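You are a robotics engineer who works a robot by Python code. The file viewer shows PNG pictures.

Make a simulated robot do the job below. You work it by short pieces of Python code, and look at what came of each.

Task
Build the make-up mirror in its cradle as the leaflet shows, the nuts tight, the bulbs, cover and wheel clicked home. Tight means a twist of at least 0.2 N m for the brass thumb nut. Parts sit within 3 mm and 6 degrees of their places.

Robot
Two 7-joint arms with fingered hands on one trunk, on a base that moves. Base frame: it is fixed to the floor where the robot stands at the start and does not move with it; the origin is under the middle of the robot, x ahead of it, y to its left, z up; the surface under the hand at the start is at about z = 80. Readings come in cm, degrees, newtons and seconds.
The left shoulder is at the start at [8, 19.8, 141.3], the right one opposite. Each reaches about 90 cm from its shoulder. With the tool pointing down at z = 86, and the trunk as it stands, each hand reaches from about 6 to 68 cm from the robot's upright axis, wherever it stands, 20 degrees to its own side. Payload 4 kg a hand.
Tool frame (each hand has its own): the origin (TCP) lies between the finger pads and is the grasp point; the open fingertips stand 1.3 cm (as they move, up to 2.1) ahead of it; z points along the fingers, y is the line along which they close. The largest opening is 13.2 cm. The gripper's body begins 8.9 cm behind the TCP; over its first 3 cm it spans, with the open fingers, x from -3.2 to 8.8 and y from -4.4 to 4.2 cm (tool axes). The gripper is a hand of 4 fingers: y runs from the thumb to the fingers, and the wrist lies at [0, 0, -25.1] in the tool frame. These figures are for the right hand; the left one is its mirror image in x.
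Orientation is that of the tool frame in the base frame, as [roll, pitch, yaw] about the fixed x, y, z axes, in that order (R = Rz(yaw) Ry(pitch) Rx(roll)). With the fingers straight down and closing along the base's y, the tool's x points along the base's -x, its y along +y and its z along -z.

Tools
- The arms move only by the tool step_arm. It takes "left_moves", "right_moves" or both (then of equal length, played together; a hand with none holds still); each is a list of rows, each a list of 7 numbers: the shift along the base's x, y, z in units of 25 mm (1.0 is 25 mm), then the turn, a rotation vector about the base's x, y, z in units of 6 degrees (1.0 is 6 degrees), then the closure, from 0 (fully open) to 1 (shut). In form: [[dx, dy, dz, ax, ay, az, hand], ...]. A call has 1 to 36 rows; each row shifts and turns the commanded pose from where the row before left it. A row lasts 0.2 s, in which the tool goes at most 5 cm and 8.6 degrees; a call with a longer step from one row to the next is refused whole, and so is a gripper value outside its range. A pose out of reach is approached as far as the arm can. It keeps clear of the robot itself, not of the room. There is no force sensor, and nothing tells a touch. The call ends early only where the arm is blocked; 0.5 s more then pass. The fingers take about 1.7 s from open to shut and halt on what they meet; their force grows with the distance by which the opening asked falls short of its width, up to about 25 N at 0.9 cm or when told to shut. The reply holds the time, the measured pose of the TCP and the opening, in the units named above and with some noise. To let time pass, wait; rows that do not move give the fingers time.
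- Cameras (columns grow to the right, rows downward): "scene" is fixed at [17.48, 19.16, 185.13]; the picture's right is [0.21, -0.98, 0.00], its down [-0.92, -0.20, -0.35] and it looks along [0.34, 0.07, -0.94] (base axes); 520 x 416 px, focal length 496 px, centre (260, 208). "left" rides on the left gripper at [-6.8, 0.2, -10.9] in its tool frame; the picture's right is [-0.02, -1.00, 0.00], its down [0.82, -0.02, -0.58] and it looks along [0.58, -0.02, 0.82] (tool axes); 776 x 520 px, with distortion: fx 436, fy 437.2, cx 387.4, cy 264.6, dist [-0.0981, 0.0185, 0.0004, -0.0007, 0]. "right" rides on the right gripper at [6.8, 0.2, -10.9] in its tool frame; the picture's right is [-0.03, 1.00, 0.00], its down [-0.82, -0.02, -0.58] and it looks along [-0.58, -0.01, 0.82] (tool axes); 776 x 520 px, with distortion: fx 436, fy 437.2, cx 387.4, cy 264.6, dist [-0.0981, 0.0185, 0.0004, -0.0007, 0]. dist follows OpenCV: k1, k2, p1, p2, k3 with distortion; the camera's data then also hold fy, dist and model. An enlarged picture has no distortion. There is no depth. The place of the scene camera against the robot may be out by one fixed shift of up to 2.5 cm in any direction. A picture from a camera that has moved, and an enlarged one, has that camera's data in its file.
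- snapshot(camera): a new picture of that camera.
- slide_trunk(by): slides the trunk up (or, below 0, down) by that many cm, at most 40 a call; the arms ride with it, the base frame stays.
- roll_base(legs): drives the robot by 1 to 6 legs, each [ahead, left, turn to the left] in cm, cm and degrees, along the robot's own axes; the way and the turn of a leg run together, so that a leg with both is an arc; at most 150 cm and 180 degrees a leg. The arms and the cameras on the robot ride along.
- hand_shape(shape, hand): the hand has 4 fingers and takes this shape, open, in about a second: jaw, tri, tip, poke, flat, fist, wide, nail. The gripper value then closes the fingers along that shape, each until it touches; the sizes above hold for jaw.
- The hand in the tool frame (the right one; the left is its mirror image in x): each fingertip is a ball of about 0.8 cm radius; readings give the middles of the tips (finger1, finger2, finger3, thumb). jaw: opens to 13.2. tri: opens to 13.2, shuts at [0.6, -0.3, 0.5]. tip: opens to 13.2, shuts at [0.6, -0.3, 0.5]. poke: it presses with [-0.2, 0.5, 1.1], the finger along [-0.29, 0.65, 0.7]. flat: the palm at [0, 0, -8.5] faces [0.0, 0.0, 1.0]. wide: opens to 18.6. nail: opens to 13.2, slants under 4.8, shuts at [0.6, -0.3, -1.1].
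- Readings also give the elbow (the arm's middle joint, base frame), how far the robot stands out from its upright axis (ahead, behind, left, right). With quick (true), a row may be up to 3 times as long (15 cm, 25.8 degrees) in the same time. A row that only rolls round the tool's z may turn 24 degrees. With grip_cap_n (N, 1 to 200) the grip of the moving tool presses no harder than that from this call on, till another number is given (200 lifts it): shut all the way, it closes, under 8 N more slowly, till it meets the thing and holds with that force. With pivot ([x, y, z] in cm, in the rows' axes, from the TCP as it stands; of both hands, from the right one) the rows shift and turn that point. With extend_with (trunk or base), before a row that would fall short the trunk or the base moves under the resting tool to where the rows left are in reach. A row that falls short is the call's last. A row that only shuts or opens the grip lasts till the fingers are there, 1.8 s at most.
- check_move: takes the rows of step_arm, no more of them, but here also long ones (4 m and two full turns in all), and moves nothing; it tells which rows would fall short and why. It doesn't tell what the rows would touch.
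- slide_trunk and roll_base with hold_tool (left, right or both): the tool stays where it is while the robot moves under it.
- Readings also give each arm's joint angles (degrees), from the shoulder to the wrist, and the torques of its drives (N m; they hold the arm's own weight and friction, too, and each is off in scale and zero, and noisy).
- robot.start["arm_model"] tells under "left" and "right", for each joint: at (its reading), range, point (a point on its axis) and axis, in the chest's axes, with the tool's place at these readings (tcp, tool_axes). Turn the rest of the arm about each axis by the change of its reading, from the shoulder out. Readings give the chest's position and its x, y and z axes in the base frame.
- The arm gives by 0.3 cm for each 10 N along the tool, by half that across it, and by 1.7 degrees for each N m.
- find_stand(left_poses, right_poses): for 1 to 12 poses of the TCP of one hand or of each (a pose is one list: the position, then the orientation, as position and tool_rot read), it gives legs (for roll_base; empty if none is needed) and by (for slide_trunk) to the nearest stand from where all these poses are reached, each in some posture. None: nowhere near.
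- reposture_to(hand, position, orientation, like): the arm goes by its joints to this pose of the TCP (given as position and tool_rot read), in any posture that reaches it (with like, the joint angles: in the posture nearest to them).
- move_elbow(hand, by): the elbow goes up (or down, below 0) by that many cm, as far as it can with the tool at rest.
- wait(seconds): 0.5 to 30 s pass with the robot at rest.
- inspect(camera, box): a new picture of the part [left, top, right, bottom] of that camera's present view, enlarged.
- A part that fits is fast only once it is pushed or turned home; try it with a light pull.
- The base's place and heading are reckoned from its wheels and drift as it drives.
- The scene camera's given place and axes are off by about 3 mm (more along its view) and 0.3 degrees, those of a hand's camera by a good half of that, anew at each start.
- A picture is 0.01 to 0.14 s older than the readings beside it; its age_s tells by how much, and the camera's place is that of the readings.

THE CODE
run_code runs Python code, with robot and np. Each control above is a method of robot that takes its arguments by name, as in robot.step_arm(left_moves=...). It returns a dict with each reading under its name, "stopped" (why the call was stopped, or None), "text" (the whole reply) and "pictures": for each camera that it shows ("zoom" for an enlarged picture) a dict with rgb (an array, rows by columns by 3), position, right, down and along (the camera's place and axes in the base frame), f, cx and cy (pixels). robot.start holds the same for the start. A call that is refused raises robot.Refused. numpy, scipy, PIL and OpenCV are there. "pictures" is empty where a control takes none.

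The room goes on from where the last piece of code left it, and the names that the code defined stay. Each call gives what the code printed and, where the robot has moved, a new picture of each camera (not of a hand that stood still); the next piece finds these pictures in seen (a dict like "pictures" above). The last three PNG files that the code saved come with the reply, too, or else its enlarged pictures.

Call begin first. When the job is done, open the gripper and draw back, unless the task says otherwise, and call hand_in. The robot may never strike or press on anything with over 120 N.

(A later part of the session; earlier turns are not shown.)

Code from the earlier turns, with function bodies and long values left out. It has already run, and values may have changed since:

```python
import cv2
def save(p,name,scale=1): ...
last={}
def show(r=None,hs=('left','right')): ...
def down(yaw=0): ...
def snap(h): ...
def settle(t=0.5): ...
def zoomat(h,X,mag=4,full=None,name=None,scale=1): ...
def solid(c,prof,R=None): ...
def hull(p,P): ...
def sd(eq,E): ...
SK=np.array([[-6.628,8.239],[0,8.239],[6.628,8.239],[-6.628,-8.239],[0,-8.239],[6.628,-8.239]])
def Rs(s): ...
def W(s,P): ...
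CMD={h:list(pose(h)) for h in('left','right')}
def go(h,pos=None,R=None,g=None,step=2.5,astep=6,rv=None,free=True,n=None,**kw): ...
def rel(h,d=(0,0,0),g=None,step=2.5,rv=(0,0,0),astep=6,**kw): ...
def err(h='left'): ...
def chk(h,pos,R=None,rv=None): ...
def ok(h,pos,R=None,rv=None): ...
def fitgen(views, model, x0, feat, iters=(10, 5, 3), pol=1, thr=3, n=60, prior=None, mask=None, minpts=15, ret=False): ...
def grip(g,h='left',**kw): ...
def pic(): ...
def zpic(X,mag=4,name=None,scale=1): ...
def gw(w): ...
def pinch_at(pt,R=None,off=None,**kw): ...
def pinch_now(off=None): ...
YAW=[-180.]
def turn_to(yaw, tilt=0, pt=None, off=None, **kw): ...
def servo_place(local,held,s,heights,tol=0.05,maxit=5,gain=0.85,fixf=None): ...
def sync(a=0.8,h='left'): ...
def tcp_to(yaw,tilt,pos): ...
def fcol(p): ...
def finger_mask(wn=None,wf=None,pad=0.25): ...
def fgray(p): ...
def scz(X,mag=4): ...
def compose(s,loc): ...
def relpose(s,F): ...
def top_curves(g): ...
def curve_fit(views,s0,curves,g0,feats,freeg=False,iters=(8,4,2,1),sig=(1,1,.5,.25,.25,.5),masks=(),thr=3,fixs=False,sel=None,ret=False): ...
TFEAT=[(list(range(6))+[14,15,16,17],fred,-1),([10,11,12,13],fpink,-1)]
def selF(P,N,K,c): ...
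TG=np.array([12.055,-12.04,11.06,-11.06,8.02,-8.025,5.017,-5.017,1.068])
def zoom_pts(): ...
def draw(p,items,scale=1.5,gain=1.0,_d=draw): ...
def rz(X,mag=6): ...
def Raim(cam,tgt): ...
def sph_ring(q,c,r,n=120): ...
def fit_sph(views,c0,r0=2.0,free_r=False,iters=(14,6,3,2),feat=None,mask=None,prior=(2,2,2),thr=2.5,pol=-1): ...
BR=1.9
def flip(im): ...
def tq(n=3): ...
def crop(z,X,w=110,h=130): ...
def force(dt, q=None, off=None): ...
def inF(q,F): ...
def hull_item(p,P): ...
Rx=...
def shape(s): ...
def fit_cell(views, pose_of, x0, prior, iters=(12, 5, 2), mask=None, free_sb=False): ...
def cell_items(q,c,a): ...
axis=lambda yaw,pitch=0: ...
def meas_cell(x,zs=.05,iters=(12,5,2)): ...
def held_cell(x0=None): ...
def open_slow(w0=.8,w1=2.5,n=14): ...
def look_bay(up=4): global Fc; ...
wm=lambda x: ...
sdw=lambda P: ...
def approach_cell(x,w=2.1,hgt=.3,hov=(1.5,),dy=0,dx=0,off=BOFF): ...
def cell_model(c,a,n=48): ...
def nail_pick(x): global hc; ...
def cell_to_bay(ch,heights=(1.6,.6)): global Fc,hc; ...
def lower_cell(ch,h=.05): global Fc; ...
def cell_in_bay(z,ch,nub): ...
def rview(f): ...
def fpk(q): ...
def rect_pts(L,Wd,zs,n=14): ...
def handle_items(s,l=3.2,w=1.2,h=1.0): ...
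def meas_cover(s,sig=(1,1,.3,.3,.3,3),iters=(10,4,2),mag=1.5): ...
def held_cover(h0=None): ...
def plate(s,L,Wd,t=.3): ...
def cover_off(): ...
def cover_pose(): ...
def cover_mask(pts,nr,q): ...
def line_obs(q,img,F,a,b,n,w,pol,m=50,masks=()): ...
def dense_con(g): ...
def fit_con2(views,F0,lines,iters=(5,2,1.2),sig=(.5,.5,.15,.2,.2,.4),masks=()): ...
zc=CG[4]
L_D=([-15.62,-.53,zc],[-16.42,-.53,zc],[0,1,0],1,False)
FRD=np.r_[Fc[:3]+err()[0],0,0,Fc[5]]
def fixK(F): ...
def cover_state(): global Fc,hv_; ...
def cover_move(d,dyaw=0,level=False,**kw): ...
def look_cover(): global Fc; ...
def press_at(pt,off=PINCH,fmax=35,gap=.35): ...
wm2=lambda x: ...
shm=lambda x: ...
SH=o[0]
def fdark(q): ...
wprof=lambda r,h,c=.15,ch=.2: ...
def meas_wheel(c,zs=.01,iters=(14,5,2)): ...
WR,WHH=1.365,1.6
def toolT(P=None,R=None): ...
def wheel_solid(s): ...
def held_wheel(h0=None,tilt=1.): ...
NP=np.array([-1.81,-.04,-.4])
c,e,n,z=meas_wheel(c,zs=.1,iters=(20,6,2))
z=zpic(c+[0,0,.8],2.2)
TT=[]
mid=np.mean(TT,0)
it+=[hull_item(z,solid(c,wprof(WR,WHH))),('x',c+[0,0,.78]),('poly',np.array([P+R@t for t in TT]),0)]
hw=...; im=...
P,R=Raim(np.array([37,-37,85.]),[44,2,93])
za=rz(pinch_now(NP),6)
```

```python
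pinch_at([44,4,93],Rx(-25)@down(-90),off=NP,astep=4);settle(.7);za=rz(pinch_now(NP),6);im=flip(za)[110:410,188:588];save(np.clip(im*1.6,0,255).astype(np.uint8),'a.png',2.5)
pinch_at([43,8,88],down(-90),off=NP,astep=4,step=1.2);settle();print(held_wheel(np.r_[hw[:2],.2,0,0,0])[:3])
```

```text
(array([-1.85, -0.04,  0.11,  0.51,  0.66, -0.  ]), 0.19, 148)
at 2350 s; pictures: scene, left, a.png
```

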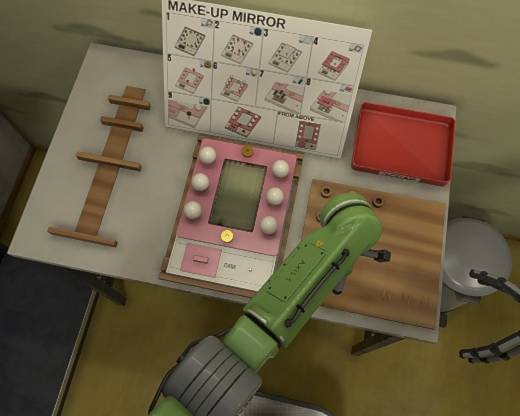

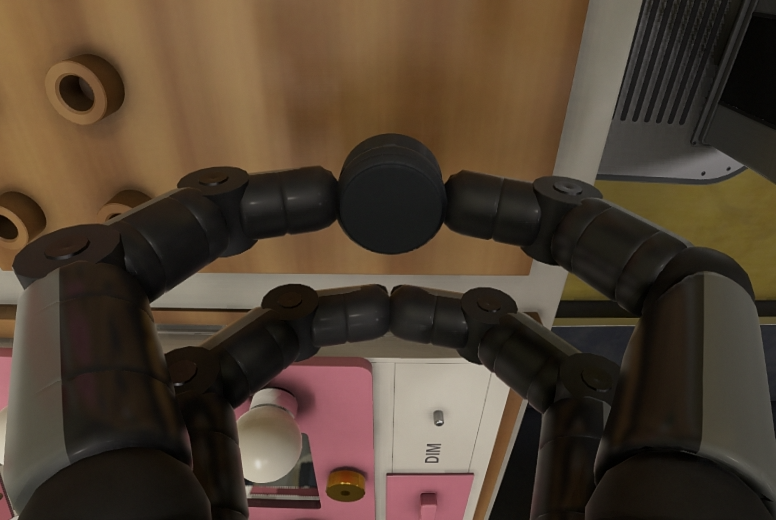

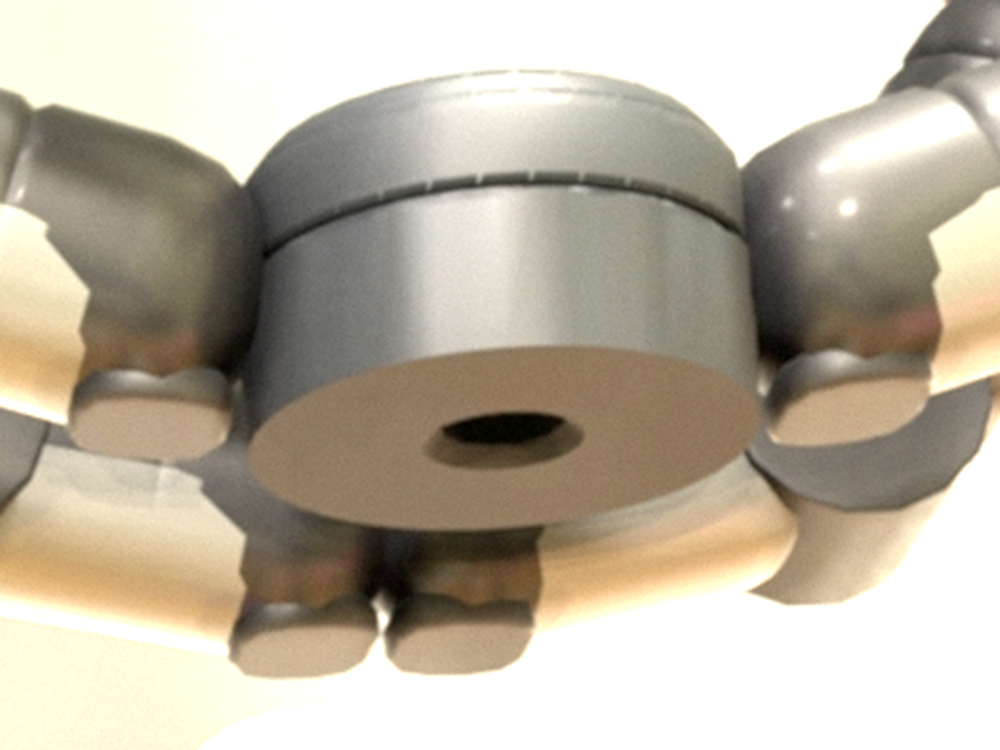

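```python
def wheel_off(): return hw[:3]*[1,-1,-1]
def wheel_mask(pts,nr,q):
    s=compose(toolT(*q['cmd']),hw);return sd(hull(q,solid(s[:3],[(WR+.25,-.1),(WR+.25,WHH+.1)],Rs(s)))[1],pts)>0
def fixW(F,quiet=False):
    p=pic();e0,ea=err();G0=FRD.copy();G0[:3]-=e0;G0[3:]-=ea*.5;ms=[finger_mask(pad=.2),wheel_mask]
    F1,e,n=fit_con2([p],G0,[],iters=(8,4,2),sig=(.3,.3,.12,.15,.15,.25),masks=ms)
    vs=[p]+[zpic(c,2.5) for c in zoom_pts()[:2]]
    F2,e,n=fit_con2(vs,np.r_[F1[:2],(F1[2]+G0[2])/2,G0[3:5],F1[5]],[L_D],iters=(3,1.5),sig=(.5,.5,.15,.15,.15,.3),masks=ms)
    if not quiet or e>.3: print('console',W(F2,[*SH[:2],0]),F2[3:],'guess',W(G0,[*SH[:2],0]),e,n)
    return F2,p
def hw_update():
    global hw
    h,e,n,im=held_wheel(np.r_[hw[:2],.17,0,0,0],tilt=.5);hw=np.r_[h[:3],0,0,0];return wheel_off()
hw=np.array([-1.85,-.04,.15,0,0,0])
turn_to(0,0,[40,12,87],off=wheel_off(),step=1.5);Ft=FRD.copy();Ft[:3]-=err()[0]
pinch_at(W(Ft,[*SH[:2],4]),off=wheel_off(),step=1.5);settle(.7);show(hs=('left',));Fc,p=fixW(Ft);print(hw_update())
z=zpic(W(Fc,[*SH[:2],zc+.4]),5)
o=fitgen([inF(z,Fc)],lambda x:shm(np.r_[x,SH[2:]]),SH[:2],fgray,iters=(8,3,2),pol=1,n=80,ret=True,thr=1.2,mask=lambda a,b,q:wheel_mask(a,b,z));print('shaft seen at',o)
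save(draw(inF(z,Fc),[hull_item(inF(z,Fc),shm(SH)[0])],1.,1.3),'a.png')
Fc,off=servo_place(SH[:2],hw_update,Fc,(1.5,zc+SH[3]+.2),tol=.05,maxit=5,fixf=fixW);print(hw)
Xw=W(Fc,[*SH[:2],.3]);save(flip(rz(Xw,6))[90:430,160:620],'b.png',2.2)
```

```text
left [37.93, 25.15, 86.7] [179.8, 0.0, 179.8] w 1.04 q [-9.8, -35.9, 89.9, 35.6, 34.8, -108.8, 134.7]
t 2356.2 stopped None
console [39.68 25.29 83.  ] [-0.24 -0.02  1.08] guess [39.77 25.32 83.01] 0.09 [('s', 203), (0, 50), ('s', 86), (0, 50), ('s', 61)]
[-1.87  0.03 -0.15]
nothing found
shaft seen at None
 h 1.5 resid [ 0.07 -0.05 -0.18]
 h 0.37285389658285734 resid [-0.09 -0.08  0.22]
 h 0.37285389658285734 resid [0.17 0.11 0.23]
 h 0.37285389658285734 resid [-0.07 -0.09  0.09]
 h 0.37285389658285734 resid [0.09 0.06 0.11]
 h 0.37285389658285734 resid [0.02 0.02 0.03]
[-1.86 -0.04  0.14  0.    0.    0.  ]
at 2365 s; pictures: scene, left, a.png, b.png
```

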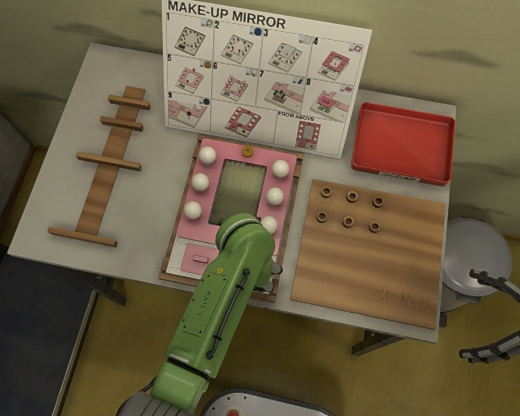

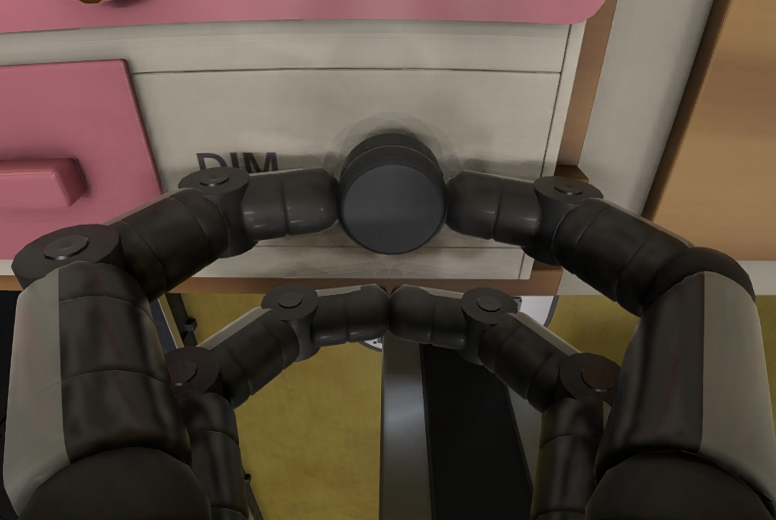

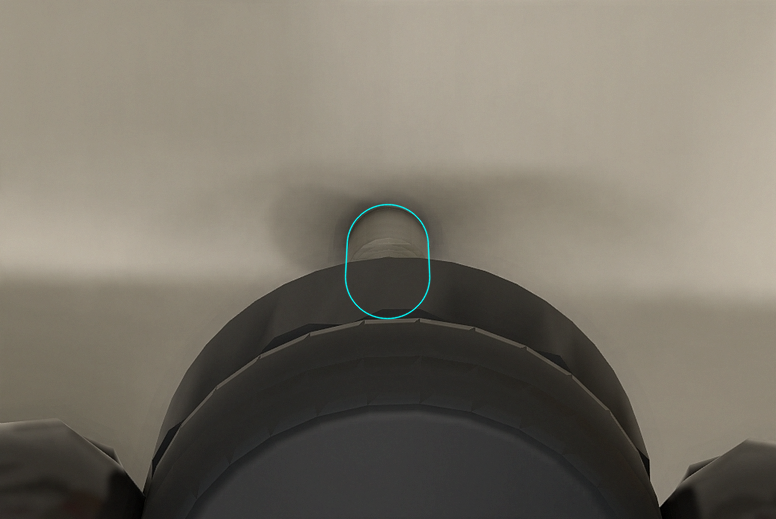

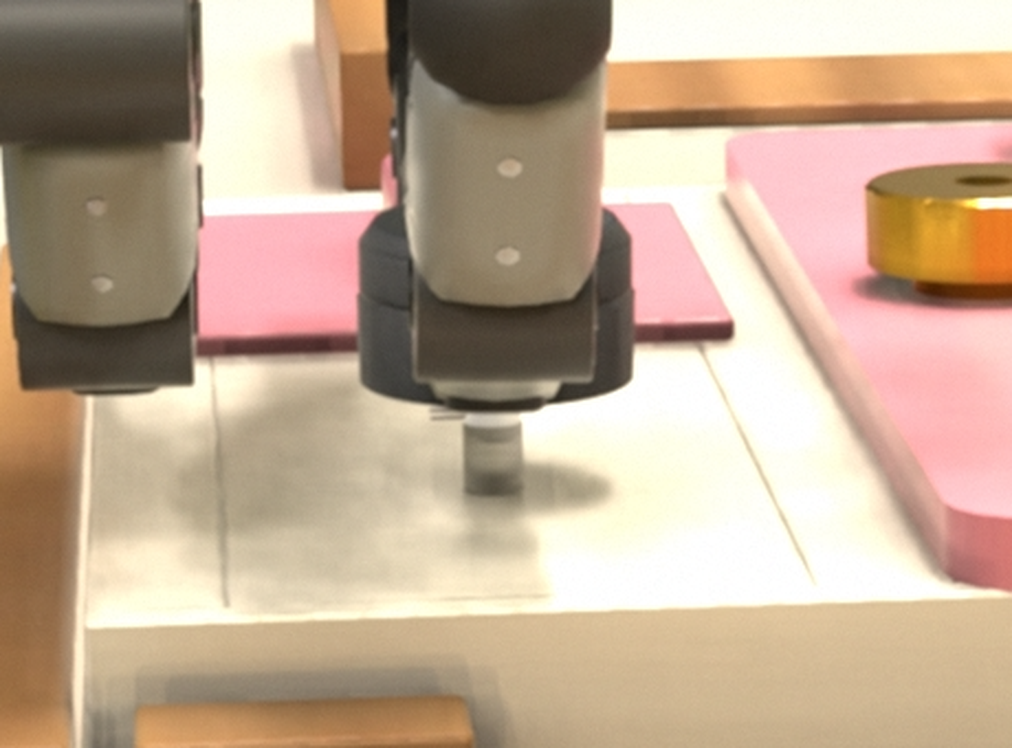

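```python
t0=tq(2);ims=[];d=np.zeros(2)
for k in range(10):
    rel('left',Rs(Fc)@np.r_[d,-.18],step=.15,free=False);f=force(tq(1)-t0,off=NP);Fc,p=fixW(Fc,True);hw_update()
    r=relpose(Fc,compose(toolT(),hw))[:3]-[*SH[:2],zc];print(k,'wheel off',r,'f',f,hw[:3])
    d=-r[:2]*.5*(np.abs(r[:2])>.05) if r[2]>.5 else np.zeros(2)
    if f[2]<-3: break
save(flip(rz(Xw,6))[90:430,160:620],'b.png',2.2)
```

```text
0 wheel off [-0.05 -0.01  0.84] f [-0.19  0.02  0.17] [-1.86 -0.03  0.11]
1 wheel off [0.04 0.04 0.77] f [-0.03  0.1  -0.18] [-1.94 -0.06  0.23]
2 wheel off [-0.04 -0.07  0.19] f [ 0.09 -0.1   0.26] [-1.79  0.01 -0.16]
3 wheel off [-0.12 -0.03  0.4 ] f [ 2.    0.18 -1.12] [-1.71 -0.01  0.18]
4 wheel off [-0.07  0.01 -0.15] f [-0.46  0.21 -0.79] [-1.76 -0.04 -0.11]
5 wheel off [-0.06 -0.02 -0.16] f [ 0.18 -0.69 -3.37] [-1.76 -0.06 -0.08]
at 2373 s; pictures: scene, left, b.png
```

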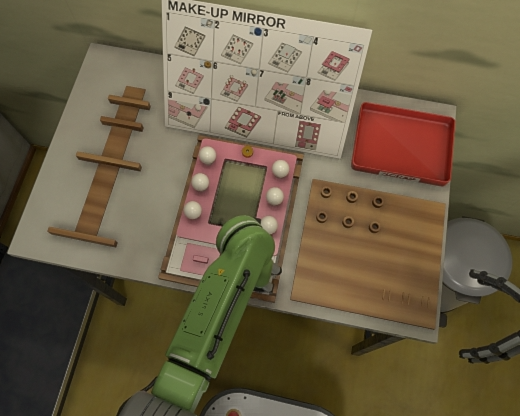

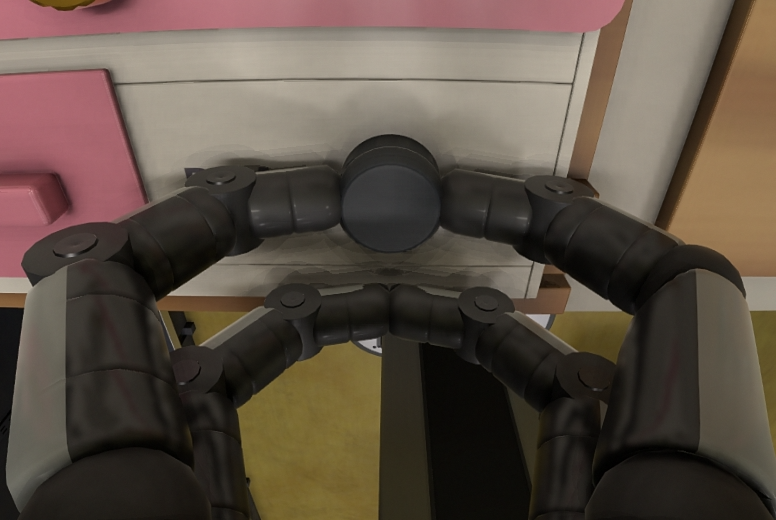

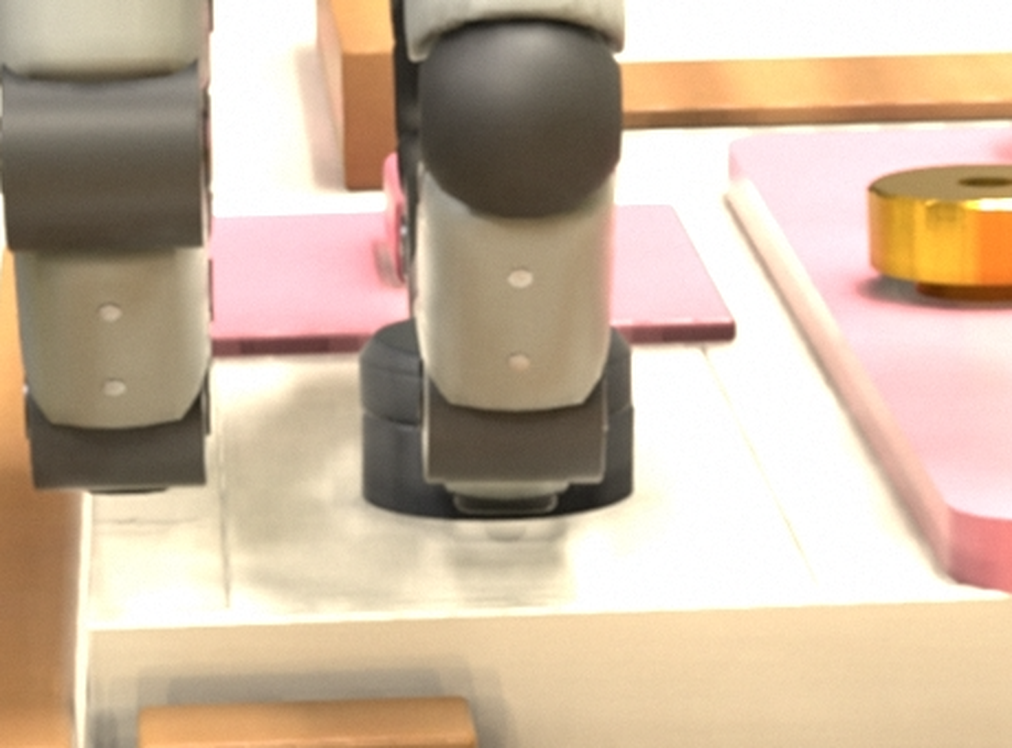

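```python
rel('left',[0,0,.2],step=.15,free=False);grip(gw(3.5));settle(1.8);print(last['left_grip_width']);rel('left',[0,0,2],step=.5,free=False);rel('left',[0,0,5],step=1,free=False);settle();sync()
shape('jaw');grip(gw(5));pinch_at(W(Fc,[*SH[:2],5]));settle(.6)
def look_wheel():
    global Fc
    p=pic();e0,ea=err();G0=FRD.copy();G0[:3]-=e0;G0[3:]-=ea*.5;c0=W(G0,[*SH[:2],zc])
    wmk=lambda pts,nr,q:sd(hull(q,solid(c0,[(WR+.4,0),(WR+.4,WHH+.1)]))[1],pts)>0
    vs=[p]+[zpic(c,2.5) for c in zoom_pts()[:2]];ms=[finger_mask(pad=.2),wmk]
    Fc,e,n=fit_con2(vs,G0,[L_D],iters=(8,3,1.5),masks=ms)
    z=zpic(W(Fc,[*SH[:2],zc+.8]),3.5)
    o,e2,n2=fitgen([z],lambda x:[wheel_solid(compose(Fc,np.r_[x,0,0,0]))],np.r_[SH[:2],zc],fgray,iters=(10,4,2),pol=1,n=160,prior=(1,1,.1),mask=finger_mask(pad=.1),ret=True)
    print('wheel off',o-[*SH[:2],zc],e,e2,n2);return W(Fc,o),draw(z,[hull_item(z,wheel_solid(compose(Fc,np.r_[o,0,0,0])))],1.,1.5)
c,im=look_wheel();r0=flip(rz(Xw,6))[150:370,240:540]
ib=press_at(W(Fc,[*SH[:2],zc+WHH]));pinch_at(W(Fc,[*SH[:2],5]));grip(gw(5));settle(.6);c,im=look_wheel();r1=flip(rz(Xw,6))[150:370,240:540]
save(im,'a.png');save(np.hstack([r0,ib[170:390,240:540],r1]),'b.png',1.7)
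```

```text
3.58
wheel off [-0.06  0.01 -0.14] 0.11 0.14 160
 press 0 0.9 [-0.09  0.03 -0.18]
 press 1 0.6 [-0.15  0.17 -1.18]
 press 2 0.3 [ 0.99  1.23 -6.89]
 press 3 -0.0 [  2.02   1.17 -10.48]
 press 4 -0.3 [  3.62   0.85 -15.86]
 press 5 -0.6 [  4.51   0.21 -20.78]
 press 6 -0.9 [  5.52  -0.04 -24.52]
 press 7 -1.2 [  6.79  -0.09 -29.63]
 press 8 -1.5 [  7.73  -0.4  -34.16]
 press 9 -1.8 [  7.18   0.05 -37.47]
wheel off [-0.06  0.   -0.14] 0.07 0.13 160
at 2407 s; pictures: scene, left, a.png, b.png
```

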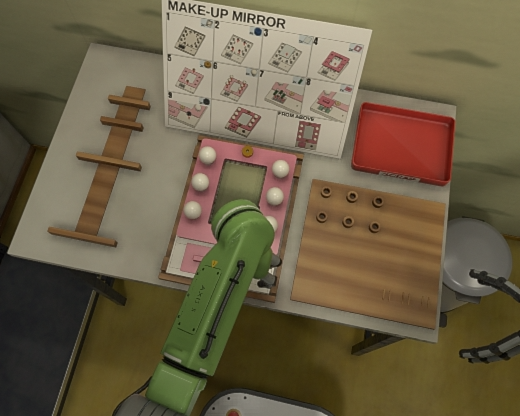

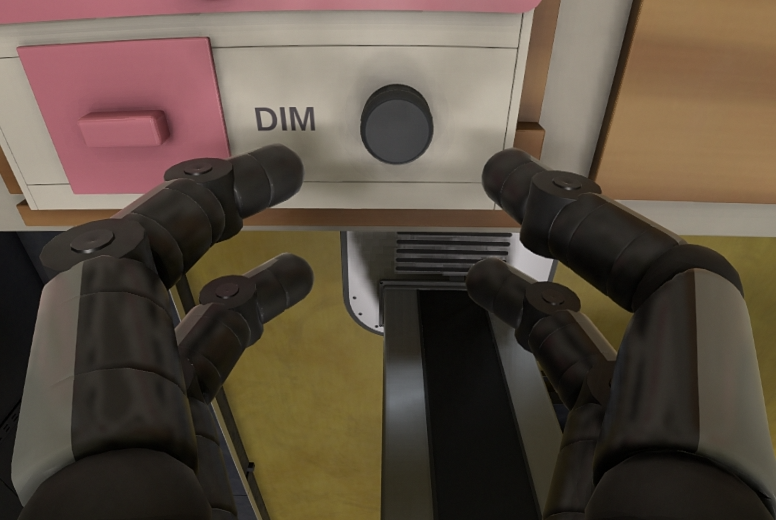

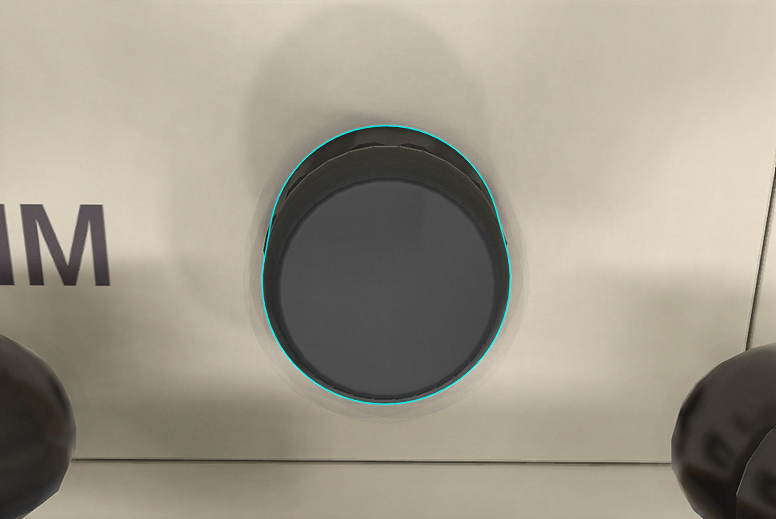

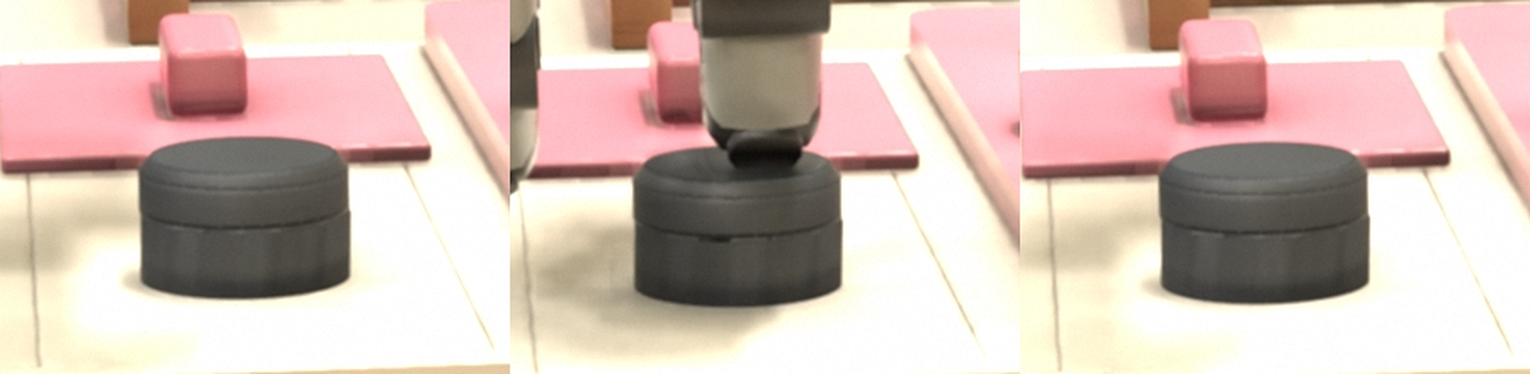

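```python
rel('left',[0,0,3]);shape('nail');grip(gw(3.5));c=W(Fc,[*SH[:2],zc])
pinch_at(c+[0,0,3],off=NP,step=1);settle();Fc,p=fixW(Fc,True)
def fixW2(F,quiet=True):
    global hw
    T=toolT();hw=relpose(T,np.r_[W(F,[*SH[:2],zc]),T[3:]]);return fixW(F,quiet)
Fc,off=servo_place(SH[:2],lambda:NP,Fc,(zc+1.2,zc+.25),tol=.06,maxit=3,fixf=fixW2)
t0=tq(2);grip(1.0,grip_cap_n=4);settle(2.);print(last['left_grip_width'],force(tq(1)-t0,off=NP))
pr=snap('right');pr['cam']='right';za=zoomat('right',Xw,6,pr);ims=[crop(za,Xw,110,110)]
for k in range(6):
    rel('left',[0,0,.11],step=.11,free=False);f=force(tq(1)-t0,off=NP);zb=zoomat('right',Xw,6,pr);ims.append(crop(dict(za,rgb=zb['rgb']),Xw,110,110));print(k,f)
    if f[2]>3.8: break
rel('left',[0,0,-.11*(k+1)],step=.11,free=False);settle();grip(gw(3.5));settle(1.8);rel('left',[0,0,2],step=.5,free=False);rel('left',[0,0,5],step=1,free=False);settle();sync()
shape('jaw');grip(gw(5));pinch_at(W(Fc,[*SH[:2],5]));settle(.6);c,im=look_wheel()
save(np.hstack(ims),'a.png',1500/np.hstack(ims).shape[1])
```

```text
h 0.5239303137120768 resid [0.11 0.05 0.04]
 h -0.4260696862879232 resid [-0.11  0.02  0.02]
 h -0.4260696862879232 resid [-0.07  0.   -0.04]
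 h -0.4260696862879232 resid [0.05 0.02 0.02]
1.09 [ 0.11  0.5  -0.16]
0 [1.6  1.05 0.2 ]
1 [2.06 1.13 2.01]
2 [1.72 1.85 3.12]
3 [ 0.72 -0.4   3.36]
4 [1.59 0.68 4.91]
wheel off [-0.06  0.01 -0.15] 0.1 0.14 160
at 2440 s; pictures: scene, a.png
```

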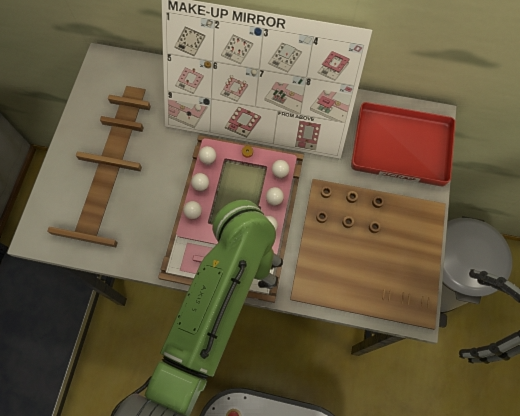

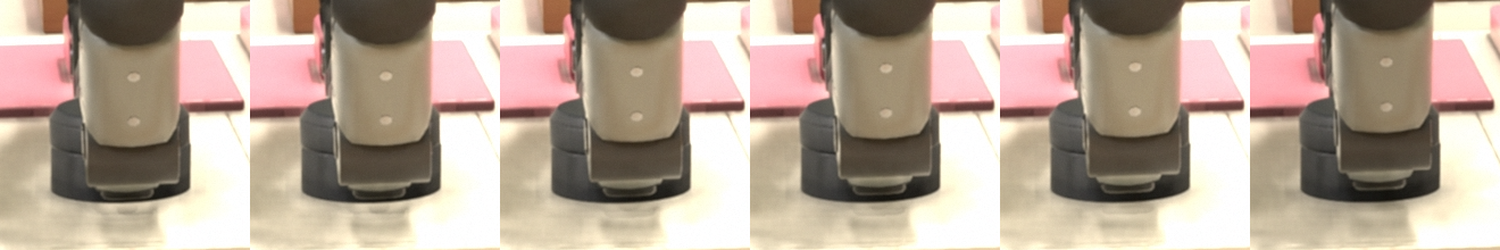

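```python
go('left',[40,27,94]);grip(0,grip_cap_n=200);tcp_to(-180,0,[46,31,99]);settle(.8);pF=pic()
G0=FRD.copy();G0[:3]-=err()[0]
F1,g,e,n,ks=curve_fit([pF],G0,top_curves,TG,TFEAT,masks=[finger_mask()],sel=selF,iters=(6,3,1.5),sig=(.5,.5,.3,.2,.2,.4));print('frame',F1,e,n,ks)
for j in range(6):
    try:
        x,e,n=fit_sph([pF],W(F1,[*SK[j],2.88]),r0=BR,mask=finger_mask(pad=.15),iters=(6,3,2),prior=(1,1,.1));print('bulb',j,relpose(F1,np.r_[x[:3],0,0,0])[:3]-[*SK[j],0],e,n)
    except Exception as ex: print(j,'hidden')
save(flip(pF),'a.png',1.5)
tcp_to(-150,0,[40,58,102]);settle(1);show()
s1=snap('scene');s0=robot.start['pictures']['scene']
save(np.hstack([s0['rgb'],s1['rgb']]),'b.png',1.5)
z=scz(np.array([51.5,31.5,82]),2.4);save(z,'c.png',2.2)
```

```text
frame [55.69 31.58 82.93 -0.08 -0.23  0.73] 0.26 380 [2, 10, 12, 13, 14, 15, 16, 17]
bulb 0 [-0.01  0.05  2.9 ] 0.006 109
bulb 1 [-0.09  0.04  2.97] 0.01 108
bulb 2 [-0.08  0.07  2.91] 0.009 111
bulb 3 [0.02 0.14 2.9 ] 0.007 117
bulb 4 [-0.03  0.15  2.95] 0.008 119
bulb 5 [0.05 0.1  2.84] 0.01 111
left [40.12, 57.97, 102.17] [179.9, 0.5, 30.1] w 13.13 q [35.1, -1.3, 72.3, 40.4, 58.8, -146.3, -36.0]
right [38.23, -17.54, 92.09] [-179.9, 45.4, -92.6] w 13.2 q [37.7, -6.0, 64.5, 26.5, 162.6, 142.6, -85.7]
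t 2453.0 stopped None
at 2453 s; pictures: scene, left, a.png, b.png, c.png
```

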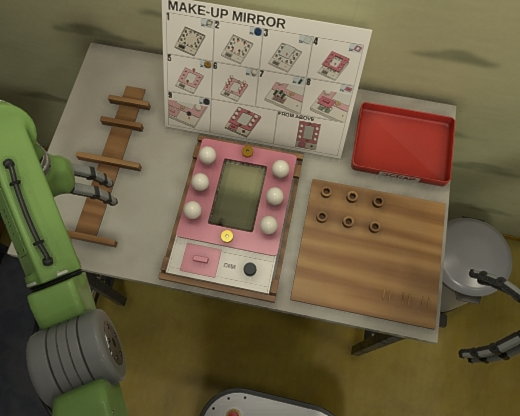

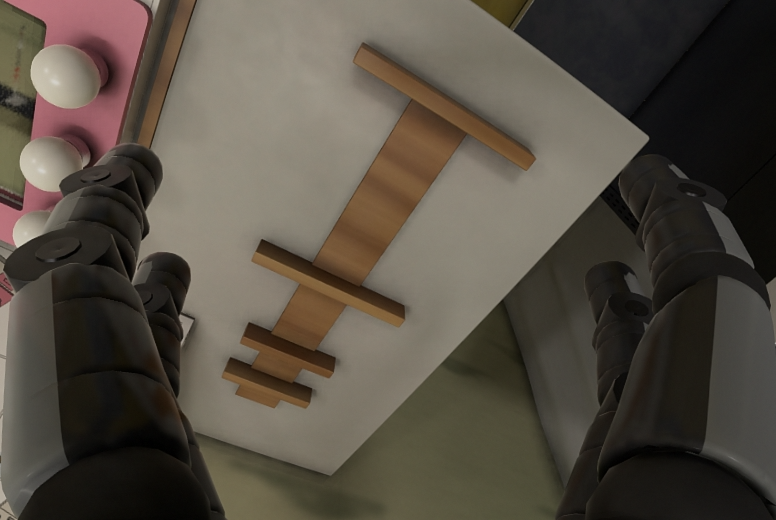

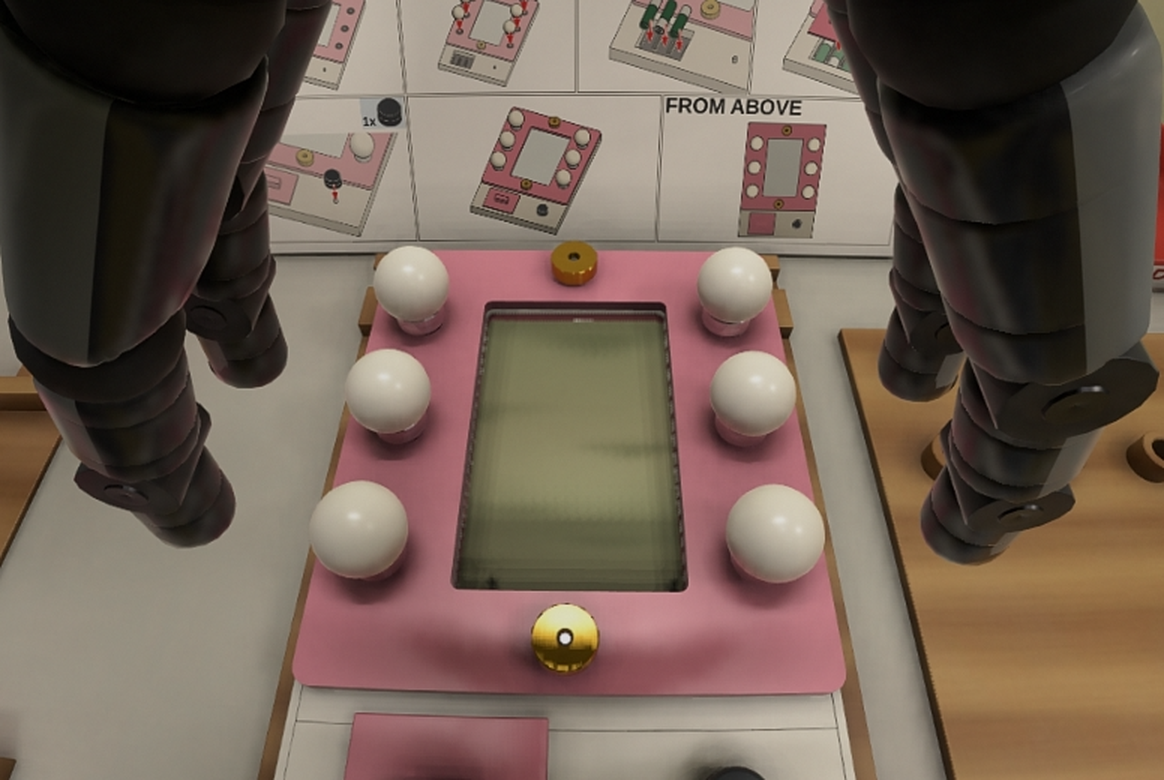

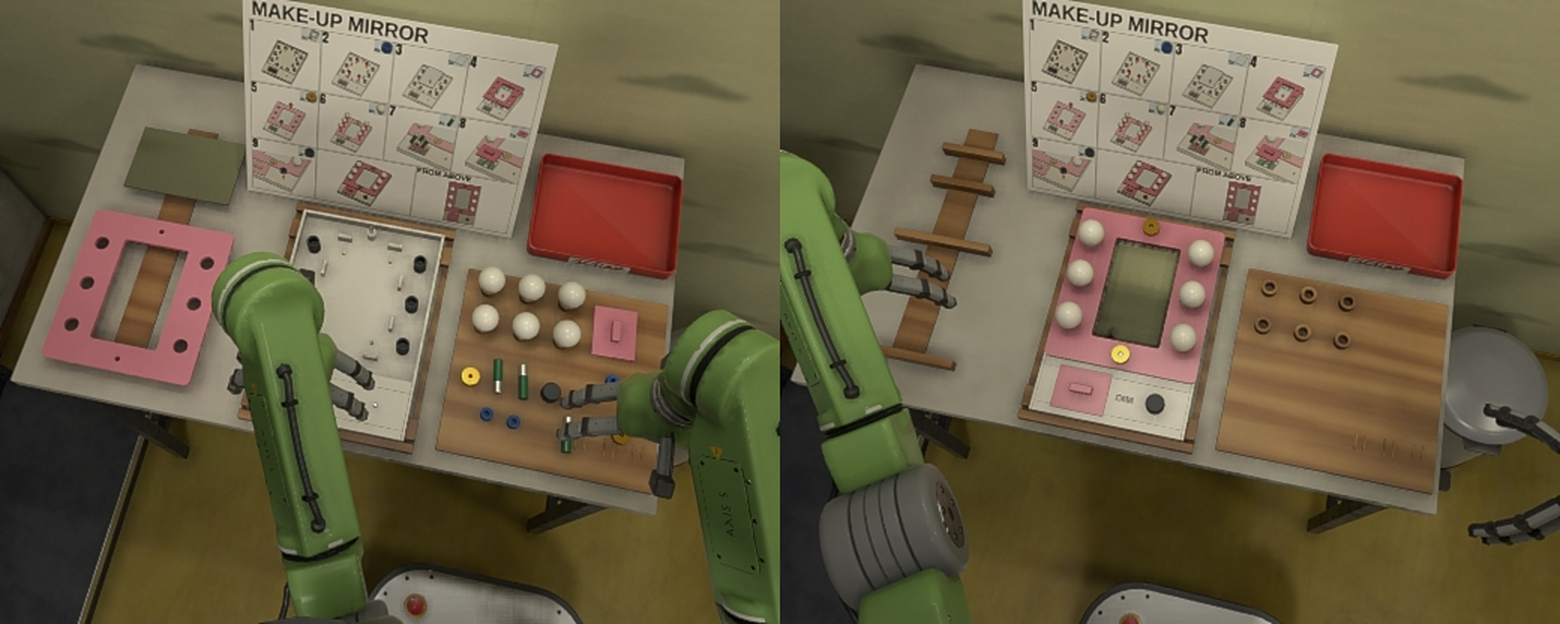

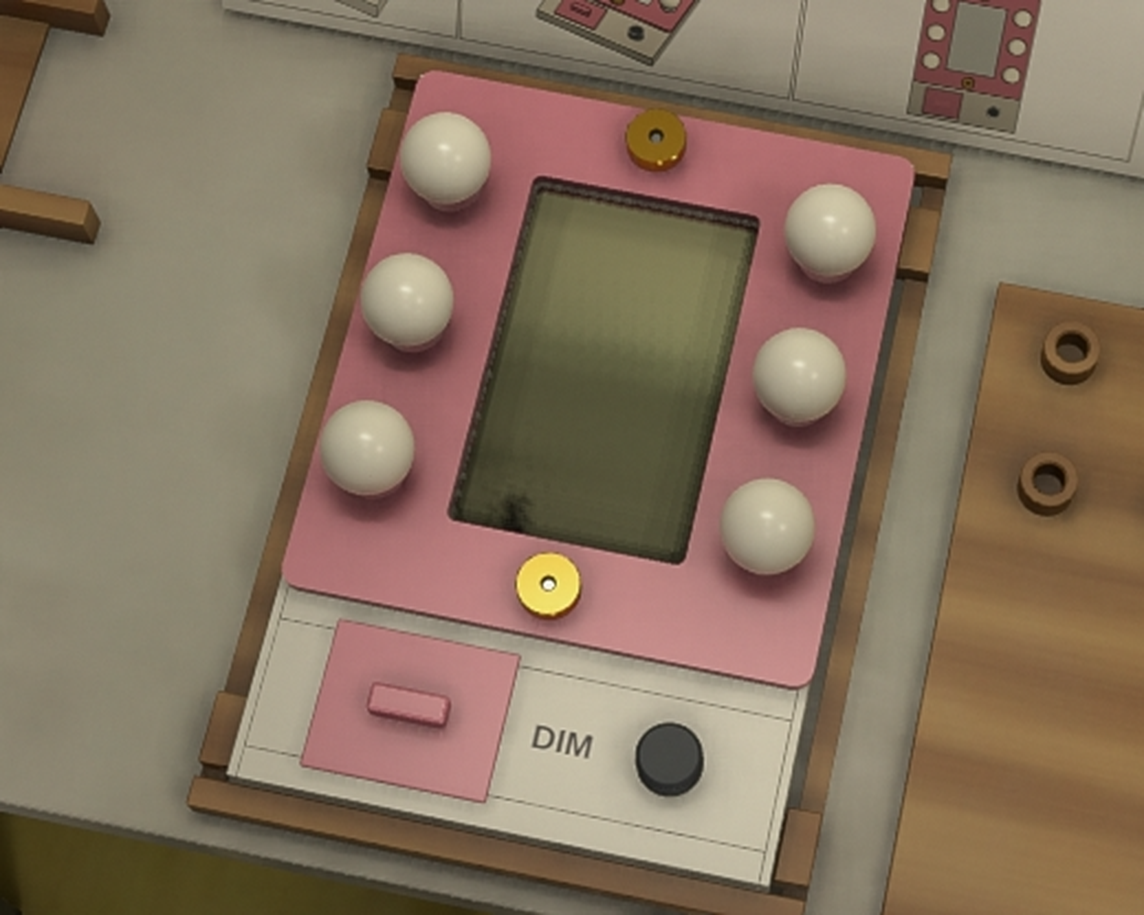

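```python
def cr(p,b): return cv2.resize(p['rgb'][b[1]:b[3],b[0]:b[2]],None,fx=10,fy=10,interpolation=cv2.INTER_CUBIC)
b=(245,255,290,305);A0,A1=cr(s0,b),cr(s1,b)
g0=s0['rgb'].astype(np.float32).mean(2);g1=s1['rgb'].astype(np.float32).mean(2)
m=np.zeros(g0.shape,np.uint8);m[278:298,255:277]=1
print('near right corner shift px',cv2.findTransformECC(g0[276:299,252:279].copy(),g1[276:299,252:279].copy(),np.eye(2,3,dtype=np.float32),cv2.MOTION_TRANSLATION)[1][:,2],'(1 px is about 2.1 mm)')
save(np.hstack([A0,A1]),'a.png')
n0=flip(rz(W(FRD,[-10.25,0,.6]),6));n1=flip(rz(W(FRD,[10.33,0,.6]),6))
save(np.hstack([n0,n1]),'b.png')
```

```text
near right corner shift px [ 0.09 -0.22] (1 px is about 2.1 mm)
at 2453 s; pictures: a.png, b.png
```

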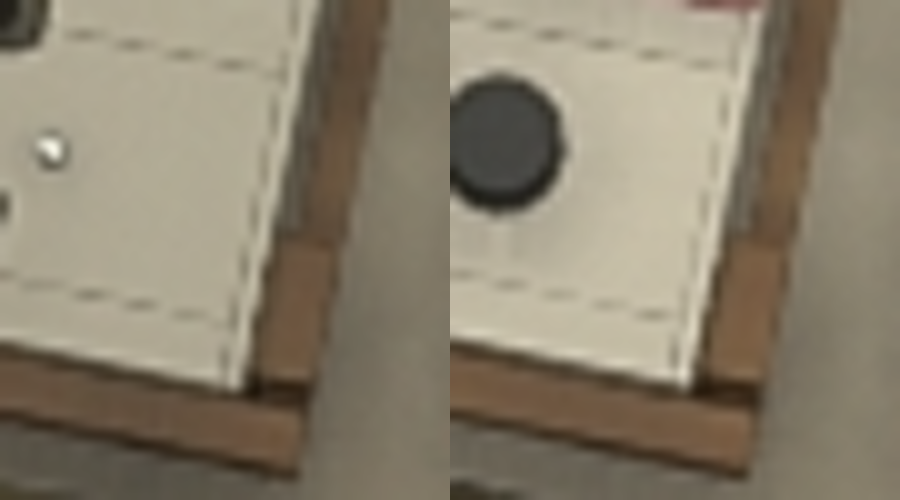

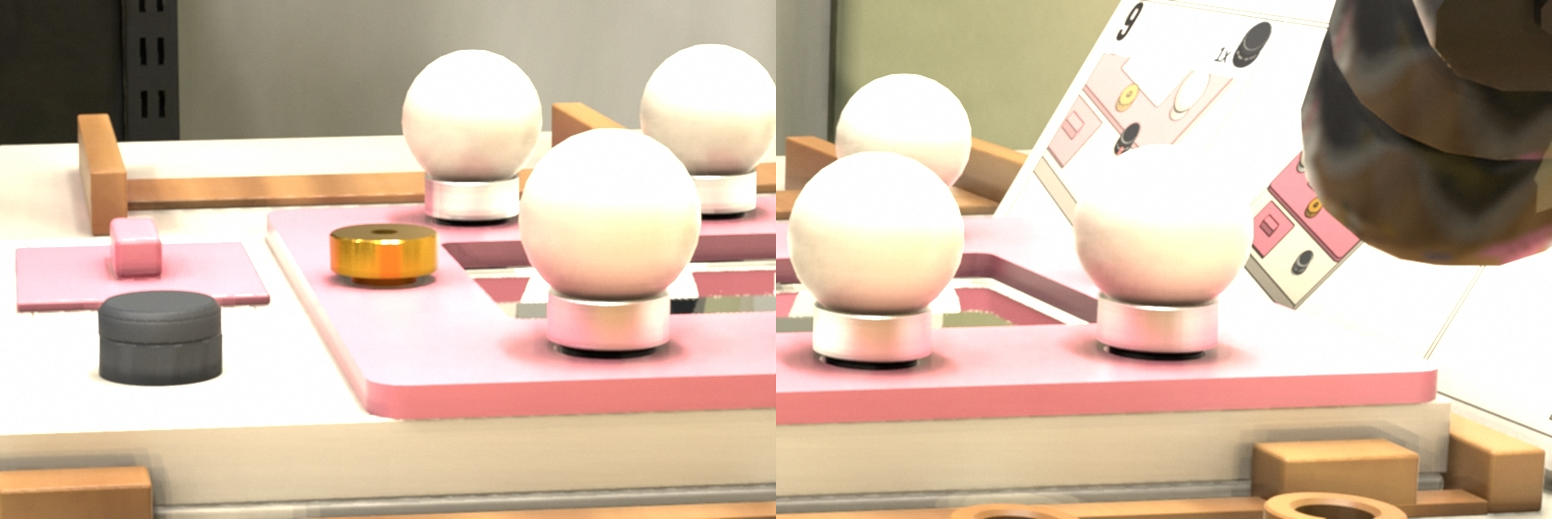

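Request:
hand_in()

```text
Handed in.
```

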